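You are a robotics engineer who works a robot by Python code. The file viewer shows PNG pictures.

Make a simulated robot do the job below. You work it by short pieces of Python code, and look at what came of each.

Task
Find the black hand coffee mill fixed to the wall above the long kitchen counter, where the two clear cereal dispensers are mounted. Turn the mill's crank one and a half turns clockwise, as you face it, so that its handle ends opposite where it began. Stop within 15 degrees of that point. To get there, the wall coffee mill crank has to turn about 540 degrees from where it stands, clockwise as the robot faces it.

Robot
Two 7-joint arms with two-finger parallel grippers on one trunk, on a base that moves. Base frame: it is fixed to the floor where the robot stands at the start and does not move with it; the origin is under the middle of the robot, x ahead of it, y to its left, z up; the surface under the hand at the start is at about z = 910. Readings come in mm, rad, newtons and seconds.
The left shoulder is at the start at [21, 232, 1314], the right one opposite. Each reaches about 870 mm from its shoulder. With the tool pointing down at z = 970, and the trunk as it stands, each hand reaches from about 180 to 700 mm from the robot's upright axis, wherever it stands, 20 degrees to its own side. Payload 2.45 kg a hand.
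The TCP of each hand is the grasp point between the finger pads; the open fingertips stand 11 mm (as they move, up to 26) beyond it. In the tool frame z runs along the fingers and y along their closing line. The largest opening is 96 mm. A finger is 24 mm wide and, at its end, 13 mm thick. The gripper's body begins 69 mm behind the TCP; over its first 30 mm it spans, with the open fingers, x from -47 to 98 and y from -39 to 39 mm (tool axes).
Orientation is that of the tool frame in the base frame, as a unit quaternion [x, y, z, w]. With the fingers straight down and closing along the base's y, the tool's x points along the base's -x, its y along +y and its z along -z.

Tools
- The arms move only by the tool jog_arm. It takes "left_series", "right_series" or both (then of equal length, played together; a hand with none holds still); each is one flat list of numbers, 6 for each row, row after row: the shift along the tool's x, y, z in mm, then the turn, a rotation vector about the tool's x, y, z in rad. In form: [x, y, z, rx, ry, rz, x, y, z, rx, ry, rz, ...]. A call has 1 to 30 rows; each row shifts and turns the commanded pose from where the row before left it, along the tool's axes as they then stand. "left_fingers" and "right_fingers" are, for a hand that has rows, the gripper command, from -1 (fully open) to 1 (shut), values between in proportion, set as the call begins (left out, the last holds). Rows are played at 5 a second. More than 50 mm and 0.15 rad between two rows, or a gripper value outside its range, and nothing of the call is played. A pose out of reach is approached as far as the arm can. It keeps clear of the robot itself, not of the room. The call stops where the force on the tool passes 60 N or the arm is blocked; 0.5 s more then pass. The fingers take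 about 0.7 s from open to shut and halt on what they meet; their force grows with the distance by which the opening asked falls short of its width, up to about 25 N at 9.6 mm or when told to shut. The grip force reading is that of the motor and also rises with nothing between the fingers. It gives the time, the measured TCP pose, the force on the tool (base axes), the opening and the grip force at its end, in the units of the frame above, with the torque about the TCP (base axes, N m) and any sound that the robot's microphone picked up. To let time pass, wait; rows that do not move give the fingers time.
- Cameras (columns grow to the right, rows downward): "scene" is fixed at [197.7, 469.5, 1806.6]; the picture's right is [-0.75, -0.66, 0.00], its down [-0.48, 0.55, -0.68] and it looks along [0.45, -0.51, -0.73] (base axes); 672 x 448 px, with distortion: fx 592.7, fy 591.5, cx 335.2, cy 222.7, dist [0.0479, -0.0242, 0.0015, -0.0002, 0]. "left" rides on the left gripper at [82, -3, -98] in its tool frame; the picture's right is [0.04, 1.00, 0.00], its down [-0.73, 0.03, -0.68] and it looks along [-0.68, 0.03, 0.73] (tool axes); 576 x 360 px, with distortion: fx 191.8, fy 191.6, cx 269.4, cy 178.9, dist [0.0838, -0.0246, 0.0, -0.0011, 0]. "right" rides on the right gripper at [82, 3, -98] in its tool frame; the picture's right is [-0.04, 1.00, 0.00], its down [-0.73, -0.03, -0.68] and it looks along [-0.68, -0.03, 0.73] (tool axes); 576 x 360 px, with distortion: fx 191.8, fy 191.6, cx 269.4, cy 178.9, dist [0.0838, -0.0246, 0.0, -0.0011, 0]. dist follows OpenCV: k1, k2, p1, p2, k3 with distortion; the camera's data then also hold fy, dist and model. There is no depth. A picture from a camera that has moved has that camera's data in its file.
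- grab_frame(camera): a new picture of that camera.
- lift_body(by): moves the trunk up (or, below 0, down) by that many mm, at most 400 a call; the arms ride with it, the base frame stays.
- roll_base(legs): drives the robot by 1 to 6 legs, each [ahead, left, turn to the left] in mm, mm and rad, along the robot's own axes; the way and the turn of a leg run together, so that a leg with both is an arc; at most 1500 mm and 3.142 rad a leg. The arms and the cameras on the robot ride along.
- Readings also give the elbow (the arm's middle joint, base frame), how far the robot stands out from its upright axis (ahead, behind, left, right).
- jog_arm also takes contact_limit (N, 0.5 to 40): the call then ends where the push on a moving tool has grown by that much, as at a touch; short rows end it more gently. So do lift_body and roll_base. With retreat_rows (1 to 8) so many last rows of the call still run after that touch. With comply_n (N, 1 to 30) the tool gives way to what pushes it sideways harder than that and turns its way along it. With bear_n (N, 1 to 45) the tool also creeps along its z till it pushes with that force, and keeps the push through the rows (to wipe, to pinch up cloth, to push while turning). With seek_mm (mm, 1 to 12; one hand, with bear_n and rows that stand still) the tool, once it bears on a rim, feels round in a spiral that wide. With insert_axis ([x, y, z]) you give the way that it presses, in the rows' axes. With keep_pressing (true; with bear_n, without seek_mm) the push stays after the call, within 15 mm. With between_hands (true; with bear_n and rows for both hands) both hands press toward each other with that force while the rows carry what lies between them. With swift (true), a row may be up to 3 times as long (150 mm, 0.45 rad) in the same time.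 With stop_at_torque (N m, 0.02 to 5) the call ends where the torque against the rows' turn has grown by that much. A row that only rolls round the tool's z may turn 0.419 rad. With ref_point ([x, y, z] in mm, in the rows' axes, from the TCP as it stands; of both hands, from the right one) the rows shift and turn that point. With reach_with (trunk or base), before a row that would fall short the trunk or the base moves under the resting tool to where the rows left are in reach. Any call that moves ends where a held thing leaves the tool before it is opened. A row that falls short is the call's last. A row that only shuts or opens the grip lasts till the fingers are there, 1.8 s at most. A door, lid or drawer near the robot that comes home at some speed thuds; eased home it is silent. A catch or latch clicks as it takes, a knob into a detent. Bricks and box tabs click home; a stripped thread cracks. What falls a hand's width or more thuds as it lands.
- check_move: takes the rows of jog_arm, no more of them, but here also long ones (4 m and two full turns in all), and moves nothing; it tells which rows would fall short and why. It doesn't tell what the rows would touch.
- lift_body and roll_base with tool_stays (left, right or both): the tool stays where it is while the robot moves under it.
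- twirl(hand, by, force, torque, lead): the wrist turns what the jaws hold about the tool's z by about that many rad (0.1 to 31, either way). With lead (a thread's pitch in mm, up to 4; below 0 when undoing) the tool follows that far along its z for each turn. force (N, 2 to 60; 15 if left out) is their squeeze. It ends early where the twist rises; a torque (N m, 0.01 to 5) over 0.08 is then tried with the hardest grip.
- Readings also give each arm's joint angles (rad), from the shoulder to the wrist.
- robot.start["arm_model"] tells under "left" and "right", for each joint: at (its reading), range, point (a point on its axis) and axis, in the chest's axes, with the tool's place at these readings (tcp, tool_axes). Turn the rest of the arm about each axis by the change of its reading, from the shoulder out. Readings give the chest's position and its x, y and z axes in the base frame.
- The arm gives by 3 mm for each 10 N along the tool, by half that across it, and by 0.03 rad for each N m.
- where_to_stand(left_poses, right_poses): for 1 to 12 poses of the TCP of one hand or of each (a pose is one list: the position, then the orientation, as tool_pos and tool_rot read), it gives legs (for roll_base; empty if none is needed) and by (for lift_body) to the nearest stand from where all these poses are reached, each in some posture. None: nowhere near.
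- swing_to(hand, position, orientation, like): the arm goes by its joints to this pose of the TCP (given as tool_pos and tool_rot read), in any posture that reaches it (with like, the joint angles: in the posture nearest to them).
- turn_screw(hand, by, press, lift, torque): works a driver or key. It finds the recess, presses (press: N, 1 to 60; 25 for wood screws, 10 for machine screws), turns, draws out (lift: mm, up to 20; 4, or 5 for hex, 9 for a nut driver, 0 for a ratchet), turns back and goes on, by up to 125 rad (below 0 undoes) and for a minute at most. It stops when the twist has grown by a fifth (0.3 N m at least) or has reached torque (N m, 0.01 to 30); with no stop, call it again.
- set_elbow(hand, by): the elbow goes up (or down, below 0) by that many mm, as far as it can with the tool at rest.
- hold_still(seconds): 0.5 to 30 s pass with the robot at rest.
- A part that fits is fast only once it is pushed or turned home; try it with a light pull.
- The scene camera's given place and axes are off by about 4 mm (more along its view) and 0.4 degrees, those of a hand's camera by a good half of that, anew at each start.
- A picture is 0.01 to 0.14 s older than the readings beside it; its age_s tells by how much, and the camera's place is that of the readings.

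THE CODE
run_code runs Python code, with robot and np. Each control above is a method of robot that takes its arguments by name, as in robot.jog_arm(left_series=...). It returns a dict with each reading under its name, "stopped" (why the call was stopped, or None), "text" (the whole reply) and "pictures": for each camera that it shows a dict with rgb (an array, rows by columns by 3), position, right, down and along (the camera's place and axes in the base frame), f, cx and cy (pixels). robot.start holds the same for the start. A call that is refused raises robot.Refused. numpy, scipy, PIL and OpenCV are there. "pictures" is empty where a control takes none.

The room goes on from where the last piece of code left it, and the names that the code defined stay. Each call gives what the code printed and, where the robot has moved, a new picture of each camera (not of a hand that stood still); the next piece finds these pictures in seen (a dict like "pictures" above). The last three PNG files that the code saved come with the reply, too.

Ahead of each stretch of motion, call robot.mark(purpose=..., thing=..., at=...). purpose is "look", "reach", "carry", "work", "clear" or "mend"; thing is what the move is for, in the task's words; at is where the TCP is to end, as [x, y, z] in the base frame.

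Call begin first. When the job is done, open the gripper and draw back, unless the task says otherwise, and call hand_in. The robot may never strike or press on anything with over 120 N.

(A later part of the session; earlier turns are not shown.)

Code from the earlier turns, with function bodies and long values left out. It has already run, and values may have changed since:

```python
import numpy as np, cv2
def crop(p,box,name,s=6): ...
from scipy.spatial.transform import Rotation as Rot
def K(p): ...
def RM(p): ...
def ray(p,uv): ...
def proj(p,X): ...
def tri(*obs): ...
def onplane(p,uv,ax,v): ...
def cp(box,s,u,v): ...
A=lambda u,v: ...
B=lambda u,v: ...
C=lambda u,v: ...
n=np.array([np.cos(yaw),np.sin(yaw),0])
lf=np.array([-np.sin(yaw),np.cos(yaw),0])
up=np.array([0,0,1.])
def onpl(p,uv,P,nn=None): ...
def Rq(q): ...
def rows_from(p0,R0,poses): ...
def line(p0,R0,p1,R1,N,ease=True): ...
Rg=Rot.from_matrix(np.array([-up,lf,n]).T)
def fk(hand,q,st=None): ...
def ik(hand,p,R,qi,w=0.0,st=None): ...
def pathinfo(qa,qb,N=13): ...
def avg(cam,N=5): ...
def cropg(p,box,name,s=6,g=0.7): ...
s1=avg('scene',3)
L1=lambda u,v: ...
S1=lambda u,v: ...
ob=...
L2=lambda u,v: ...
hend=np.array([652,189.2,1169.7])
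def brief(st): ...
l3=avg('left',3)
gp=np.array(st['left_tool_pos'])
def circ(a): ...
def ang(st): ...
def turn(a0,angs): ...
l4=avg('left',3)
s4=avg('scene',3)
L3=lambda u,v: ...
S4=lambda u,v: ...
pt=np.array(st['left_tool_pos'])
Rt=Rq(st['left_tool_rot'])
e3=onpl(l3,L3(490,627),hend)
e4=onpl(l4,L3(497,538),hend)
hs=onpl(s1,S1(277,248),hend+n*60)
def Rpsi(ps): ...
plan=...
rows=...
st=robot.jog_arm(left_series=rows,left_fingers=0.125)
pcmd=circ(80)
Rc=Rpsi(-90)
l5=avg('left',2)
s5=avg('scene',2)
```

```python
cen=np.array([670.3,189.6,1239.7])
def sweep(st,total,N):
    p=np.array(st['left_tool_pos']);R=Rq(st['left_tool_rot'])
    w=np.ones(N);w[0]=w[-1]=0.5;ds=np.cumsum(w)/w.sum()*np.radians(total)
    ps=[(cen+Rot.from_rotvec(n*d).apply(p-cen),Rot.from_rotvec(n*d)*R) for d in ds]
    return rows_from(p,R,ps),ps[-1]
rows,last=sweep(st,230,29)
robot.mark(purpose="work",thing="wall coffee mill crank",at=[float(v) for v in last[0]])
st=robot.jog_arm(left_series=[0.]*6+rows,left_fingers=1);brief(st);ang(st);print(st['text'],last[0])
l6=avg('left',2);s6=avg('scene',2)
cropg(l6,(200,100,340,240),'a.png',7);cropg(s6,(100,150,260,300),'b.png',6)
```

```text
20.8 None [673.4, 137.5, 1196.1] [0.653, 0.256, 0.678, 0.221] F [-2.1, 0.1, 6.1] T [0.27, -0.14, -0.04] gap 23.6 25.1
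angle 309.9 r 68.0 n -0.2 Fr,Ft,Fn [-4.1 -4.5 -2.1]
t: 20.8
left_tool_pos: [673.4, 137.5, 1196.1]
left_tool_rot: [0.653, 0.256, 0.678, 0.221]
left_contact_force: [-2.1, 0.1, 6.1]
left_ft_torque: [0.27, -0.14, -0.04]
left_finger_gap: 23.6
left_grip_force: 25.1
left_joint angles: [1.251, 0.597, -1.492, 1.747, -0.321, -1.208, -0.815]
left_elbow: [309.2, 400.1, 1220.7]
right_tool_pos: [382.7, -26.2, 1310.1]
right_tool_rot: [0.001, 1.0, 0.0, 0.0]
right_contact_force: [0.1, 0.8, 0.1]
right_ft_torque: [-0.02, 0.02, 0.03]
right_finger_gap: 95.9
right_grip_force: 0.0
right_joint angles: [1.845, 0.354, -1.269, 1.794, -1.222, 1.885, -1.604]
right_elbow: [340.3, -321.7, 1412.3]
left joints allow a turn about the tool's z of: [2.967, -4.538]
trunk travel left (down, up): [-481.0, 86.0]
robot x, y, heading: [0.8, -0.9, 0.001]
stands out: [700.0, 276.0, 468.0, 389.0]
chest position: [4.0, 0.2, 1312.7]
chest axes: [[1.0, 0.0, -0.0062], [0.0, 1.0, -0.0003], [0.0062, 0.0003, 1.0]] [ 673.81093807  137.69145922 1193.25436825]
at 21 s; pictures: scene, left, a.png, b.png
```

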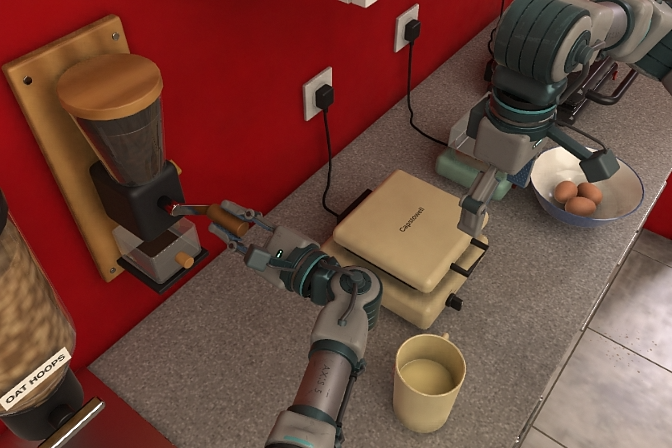

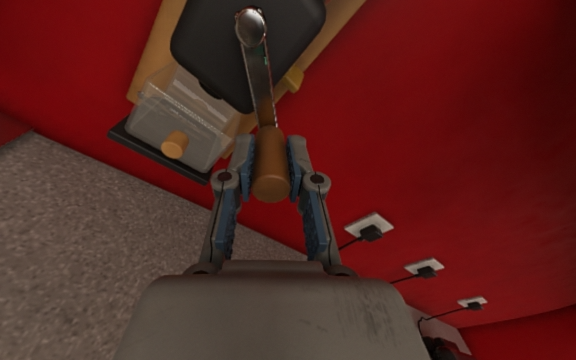

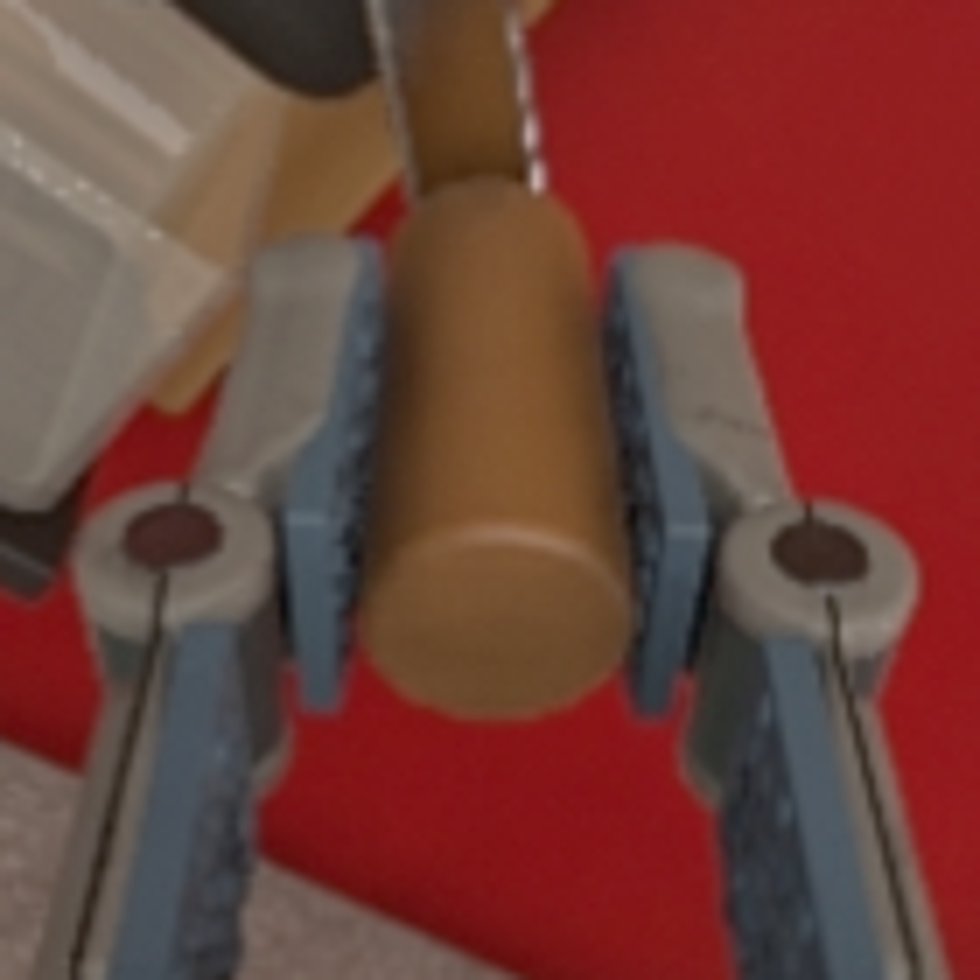

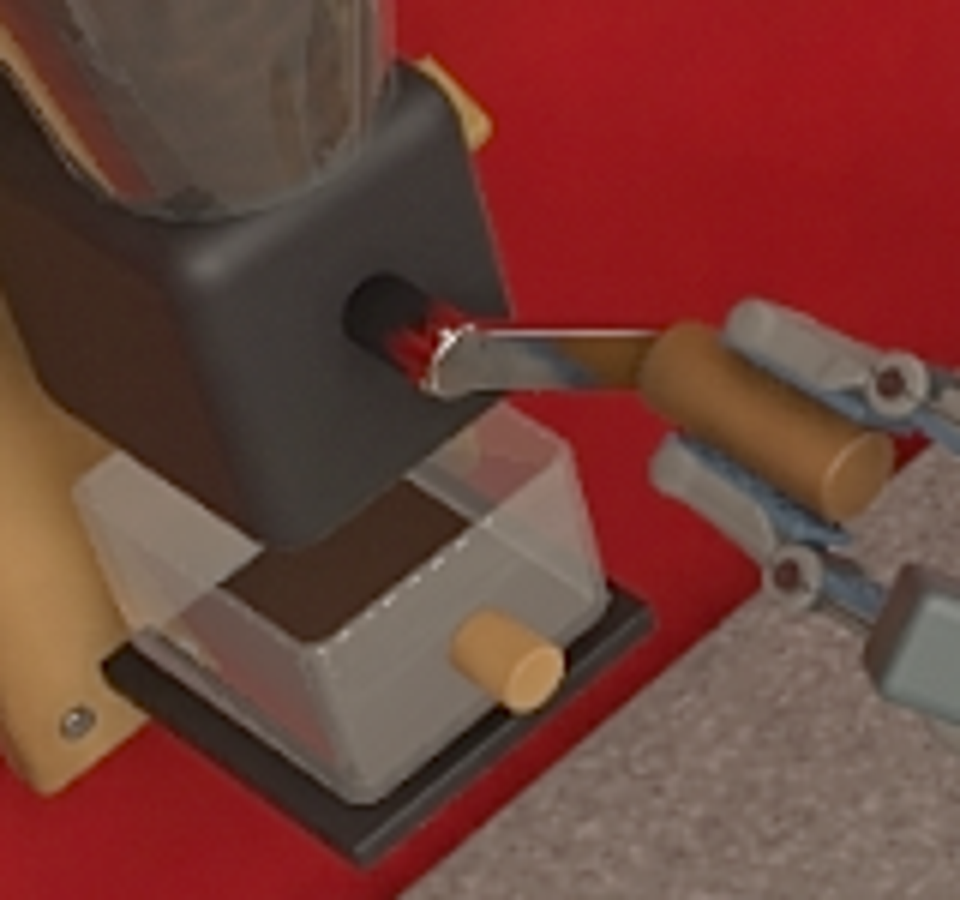

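```python
d=onpl(s6,S4(857,474),hend)-hs;print('scene angle',np.degrees(np.arctan2(d@lf,-d@up)).round(1)%360,np.hypot(d@lf,d@up).round(1))
back=[]
for dd in (18,23.5,23.5,23.5,23.5,23.5,23.5,13): back+=[0,0,0,0,0,-float(np.radians(dd))]
pt=np.array(st['left_tool_pos'])
first=rows_from(last[0],last[1],[(last[0]+(pt-last[0])*0.6,last[1]*Rot.from_euler('z',-8,degrees=True))])
fake={'left_tool_pos':pt,'left_tool_rot':(last[1]*Rot.from_euler('z',-180,degrees=True)).as_quat()}
chk=robot.check_move(left_series=first+back+sweep(fake,232,12)[0])['text'];print(chk)
if 'every row' in chk:
    robot.mark(purpose="reach",thing="wall coffee mill crank handle",at=[float(v) for v in pt])
    st=robot.jog_arm(left_series=[0.]*6+first+back,left_fingers=0.125);brief(st);ang(st);print(st['left_joint angles'],st['left_elbow'])
    l7=avg('left',2);s7=avg('scene',2)
    cropg(l7,(200,100,340,240),'a.png',7);cropg(s7,(100,150,260,300),'b.png',6)
```

```text
scene angle 309.7 68.8
every row is in reach
24.3 None [673.1, 137.4, 1194.1] [-0.264, 0.655, -0.223, 0.672] F [0.4, -0.2, -0.2] T [-0.02, -0.04, -0.02] gap 42.5 0.0
angle 311.1 r 69.4 n -0.5 Fr,Ft,Fn [0.3 0.  0.4]
[0.562, 0.133, -0.452, 1.749, -0.506, -0.848, 1.419] [228.1, 264.9, 1038.6]
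at 24 s; pictures: scene, left, a.png, b.png
```

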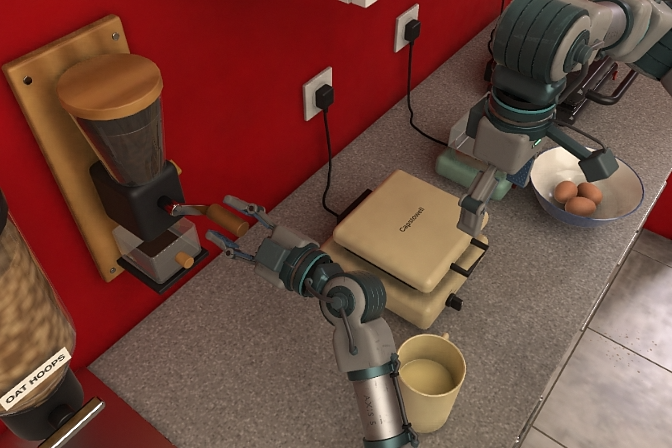

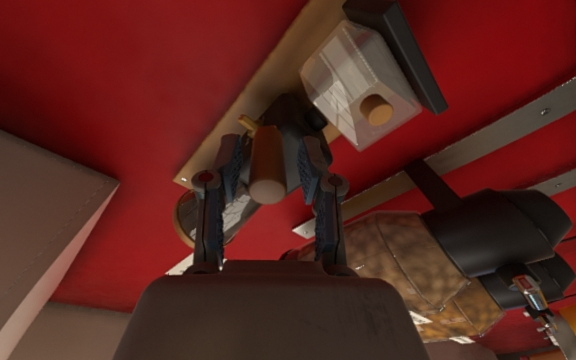

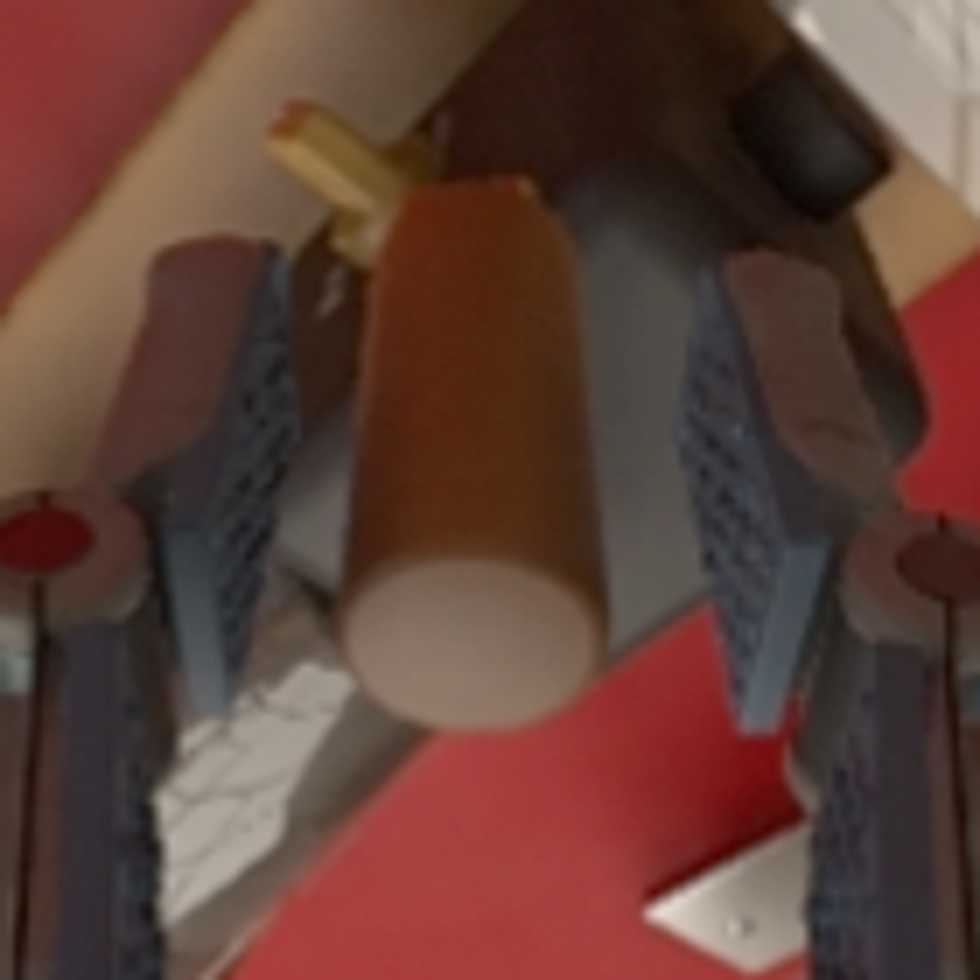

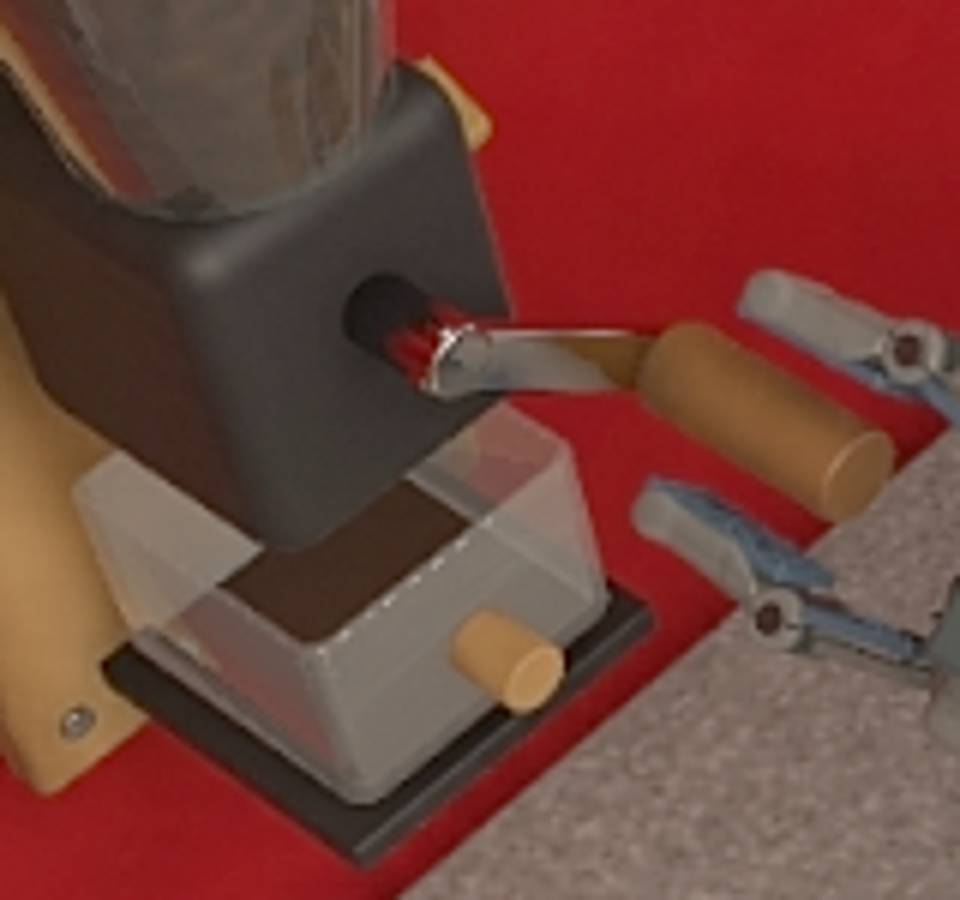

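```python
rows,last=sweep(st,231,29)
robot.mark(purpose="work",thing="wall coffee mill crank",at=[float(v) for v in last[0]])
st=robot.jog_arm(left_series=[0.]*6+rows,left_fingers=1);brief(st);ang(st);print(st['text'],last[0])
l8=avg('left',2);s8=avg('scene',2)
cropg(l8,(200,100,340,240),'a.png',7);cropg(s8,(100,110,260,260),'b.png',6)
```

```text
31.0 None [670.5, 190.5, 1312.4] [0.706, -0.043, 0.7, -0.093] F [0.2, 4.4, -3.7] T [0.04, 0.02, 0.1] gap 23.7 24.9
angle 179.3 r 72.7 n 0.3 Fr,Ft,Fn [-3.6 -4.4  0.5]
t: 31.0
left_tool_pos: [670.5, 190.5, 1312.4]
left_tool_rot: [0.706, -0.043, 0.7, -0.093]
left_contact_force: [0.2, 4.4, -3.7]
left_ft_torque: [0.04, 0.02, 0.1]
left_finger_gap: 23.7
left_grip_force: 24.9
left_joint angles: [1.627, 0.747, -1.634, 1.868, 0.01, -1.194, -1.724]
left_elbow: [294.3, 442.6, 1324.8]
right_tool_pos: [382.6, -25.1, 1310.3]
right_tool_rot: [0.001, 1.0, 0.0, -0.001]
right_contact_force: [0.3, 0.4, -0.6]
right_ft_torque: [-0.01, -0.01, 0.01]
right_finger_gap: 95.9
right_grip_force: 0.1
right_joint angles: [1.845, 0.36, -1.267, 1.801, -1.22, 1.885, -1.602]
right_elbow: [337.0, -325.3, 1412.1]
left joints allow a turn about the tool's z of: [1.92, -5.411]
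trunk travel left (down, up): [-480.0, 86.0]
robot x, y, heading: [0.8, -0.9, 0.001]
stands out: [699.0, 276.0, 514.0, 388.0]
chest position: [5.8, 5.1, 1312.5]
chest axes: [[1.0, 0.0, -0.008], [-0.0001, 1.0, -0.0028], [0.008, 0.0028, 1.0]] [ 669.97313163  187.0328312  1309.02057993]
at 31 s; pictures: scene, left, a.png, b.png
```

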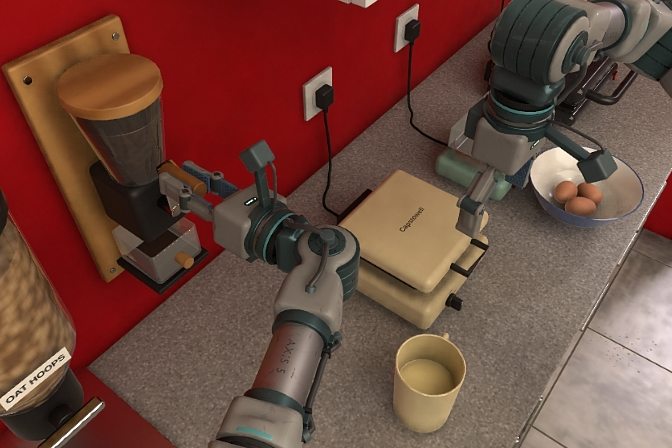

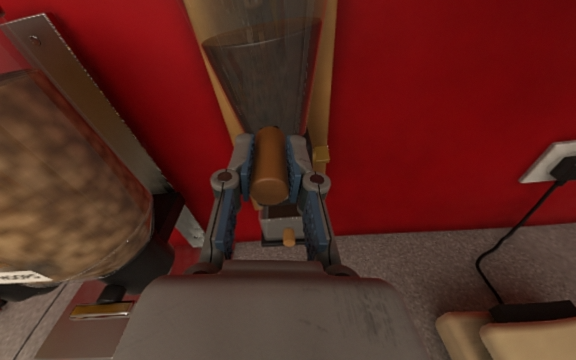

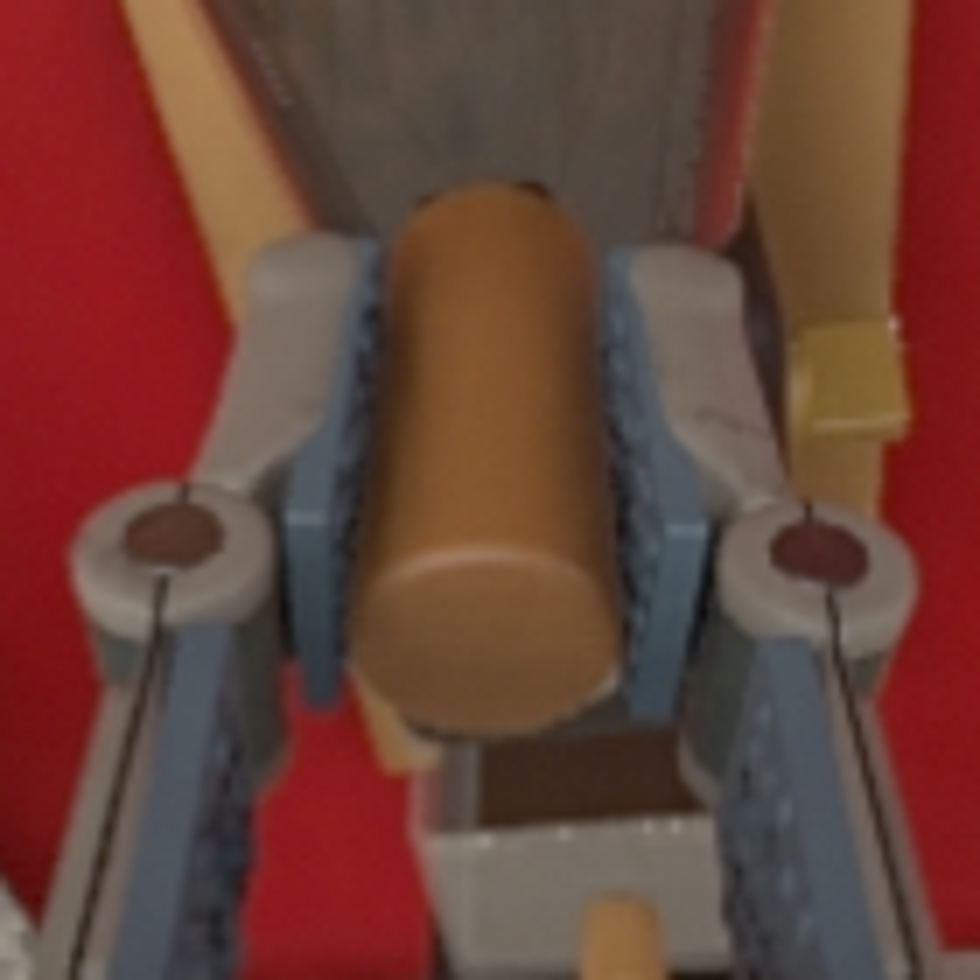

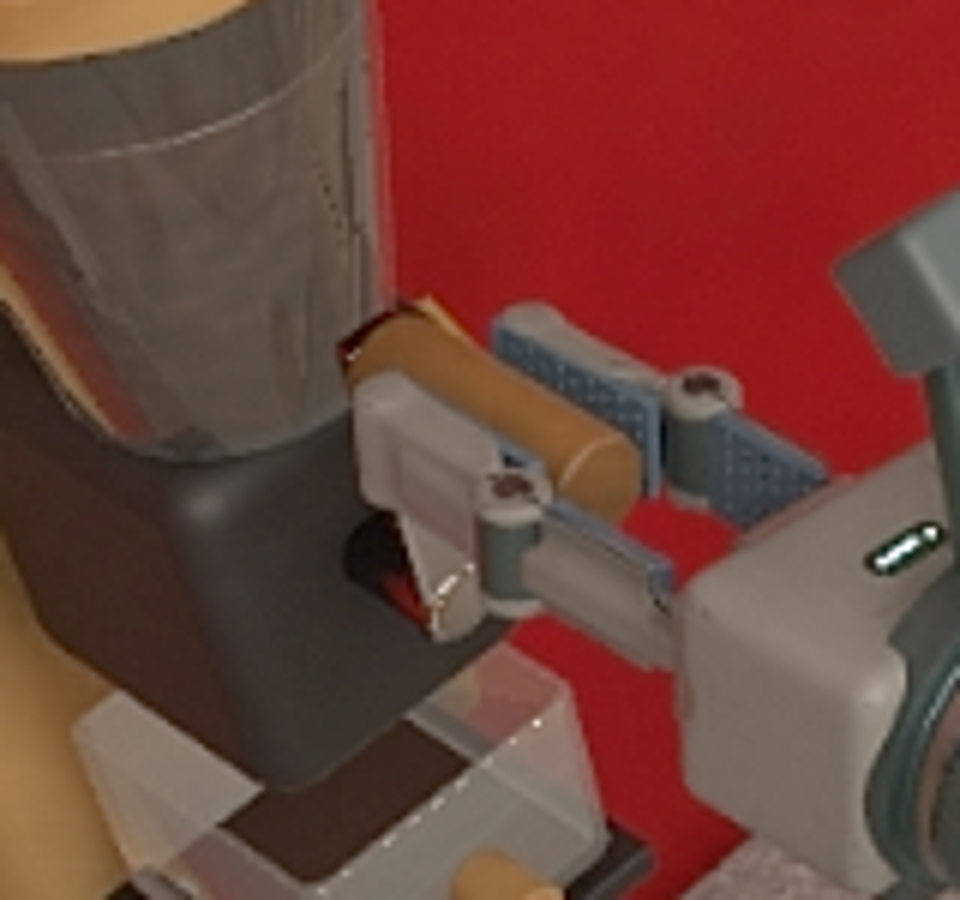

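```python
pt=np.array(st['left_tool_pos']);Rt=Rq(st['left_tool_rot']);pe=pt-n*120
rows=[0.]*6+rows_from(pt,Rt,line(pt,Rt,pe,Rt,5))
print(robot.check_move(left_series=rows)['text'])
robot.mark(purpose="clear",thing="wall coffee mill crank",at=[float(v) for v in pe])
st=robot.jog_arm(left_series=rows,left_fingers=-1);print(st['text'])
l9=avg('left',2);s9=avg('scene',3)
cropg(l9,(200,60,340,200),'a.png',7);cropg(s9,(100,140,260,300),'b.png',6)
```

```text
every row is in reach
t: 34.1
left_tool_pos: [552.4, 182.7, 1309.3]
left_tool_rot: [0.706, -0.043, 0.701, -0.088]
left_contact_force: [-0.3, -0.5, -0.1]
left_ft_torque: [-0.01, -0.04, 0.02]
left_finger_gap: 96.1
left_grip_force: 0.1
left_joint angles: [1.627, 0.873, -1.635, 2.297, 0.003, -1.485, -1.716]
left_elbow: [262.1, 474.9, 1325.6]
right_tool_pos: [381.9, -25.7, 1310.1]
right_tool_rot: [0.001, 1.0, 0.0, -0.001]
right_contact_force: [0.3, -0.2, 0.3]
right_ft_torque: [0.01, -0.03, -0.01]
right_finger_gap: 95.9
right_grip_force: 0.1
right_joint angles: [1.843, 0.356, -1.269, 1.798, -1.223, 1.883, -1.604]
right_elbow: [336.9, -323.3, 1410.3]
left joints allow a turn about the tool's z of: [1.92, -5.585]
trunk travel left (down, up): [-480.0, 86.0]
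robot x, y, heading: [0.8, -0.9, 0.001]
stands out: [566.0, 276.0, 544.0, 389.0]
chest position: [5.4, 1.9, 1313.1]
chest axes: [[1.0, 0.0, -0.0069], [0.0, 1.0, -0.0012], [0.0069, 0.0012, 1.0]]
at 34 s; pictures: scene, left, a.png, b.png
```

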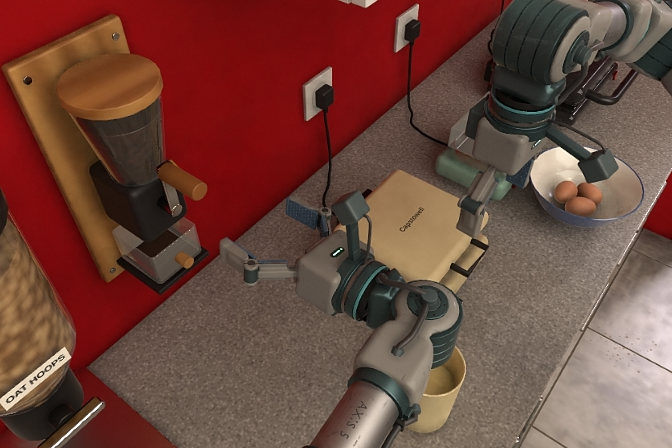

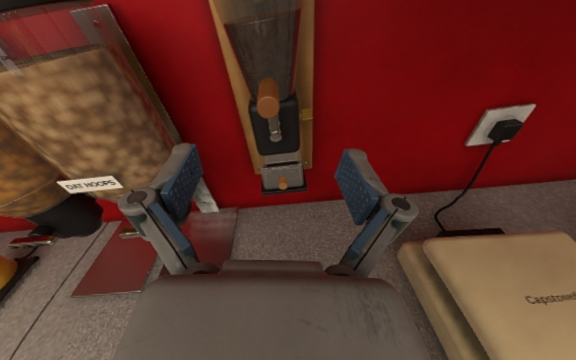

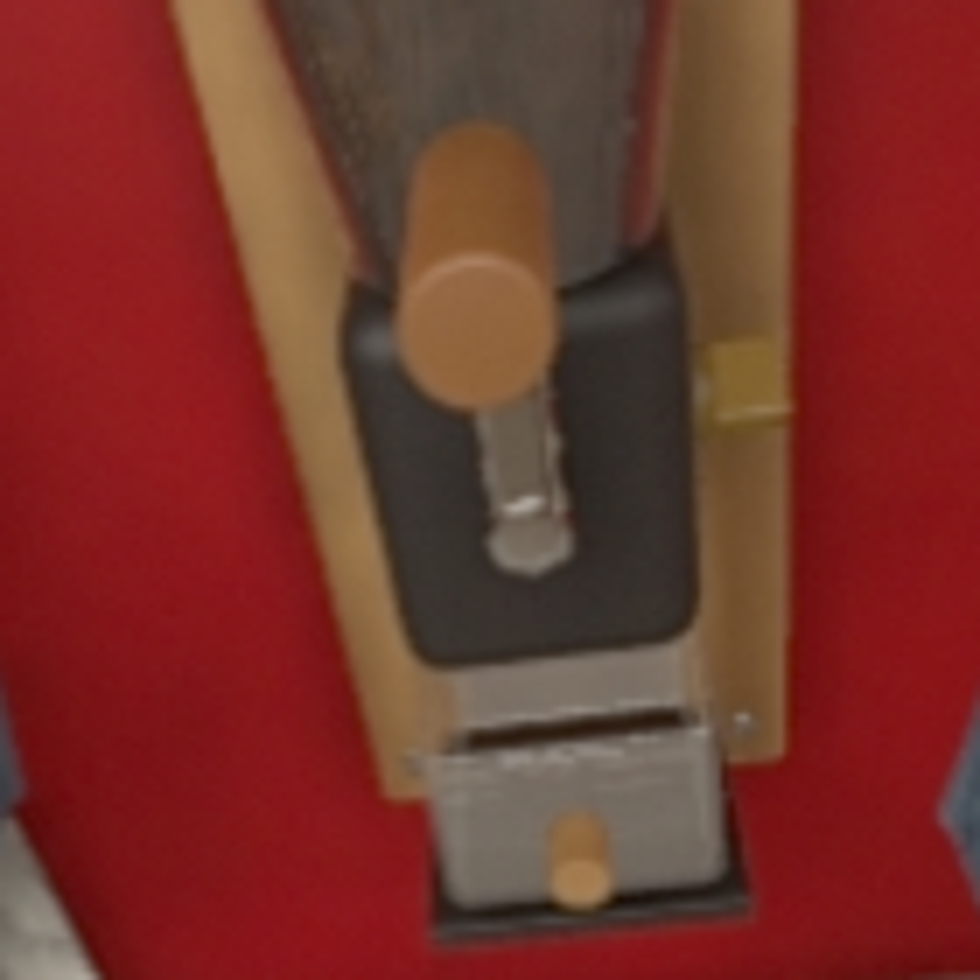

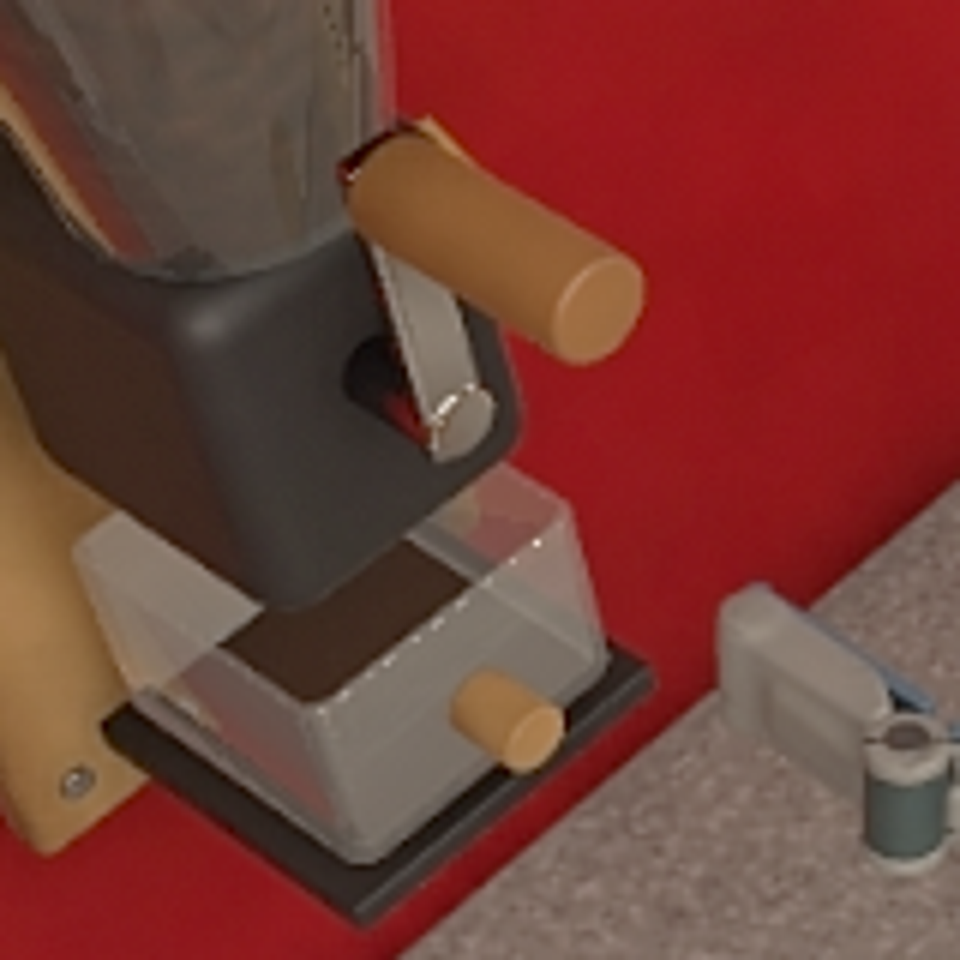

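```python
d=onpl(s9,cp((100,140),6,597,309),hend)-hs
a=np.degrees(np.arctan2(d@lf,-d@up))%360;print('final',a.round(1),'r',np.hypot(d@lf,d@up).round(1),'total turn',(360+a-1.0).round(1))
```

```text
final 178.3 r 70.6 total turn 537.3
at 34 s; pictures: none, as the robot has not moved
```

Request:
hand_in()

```text
Handed in.
```

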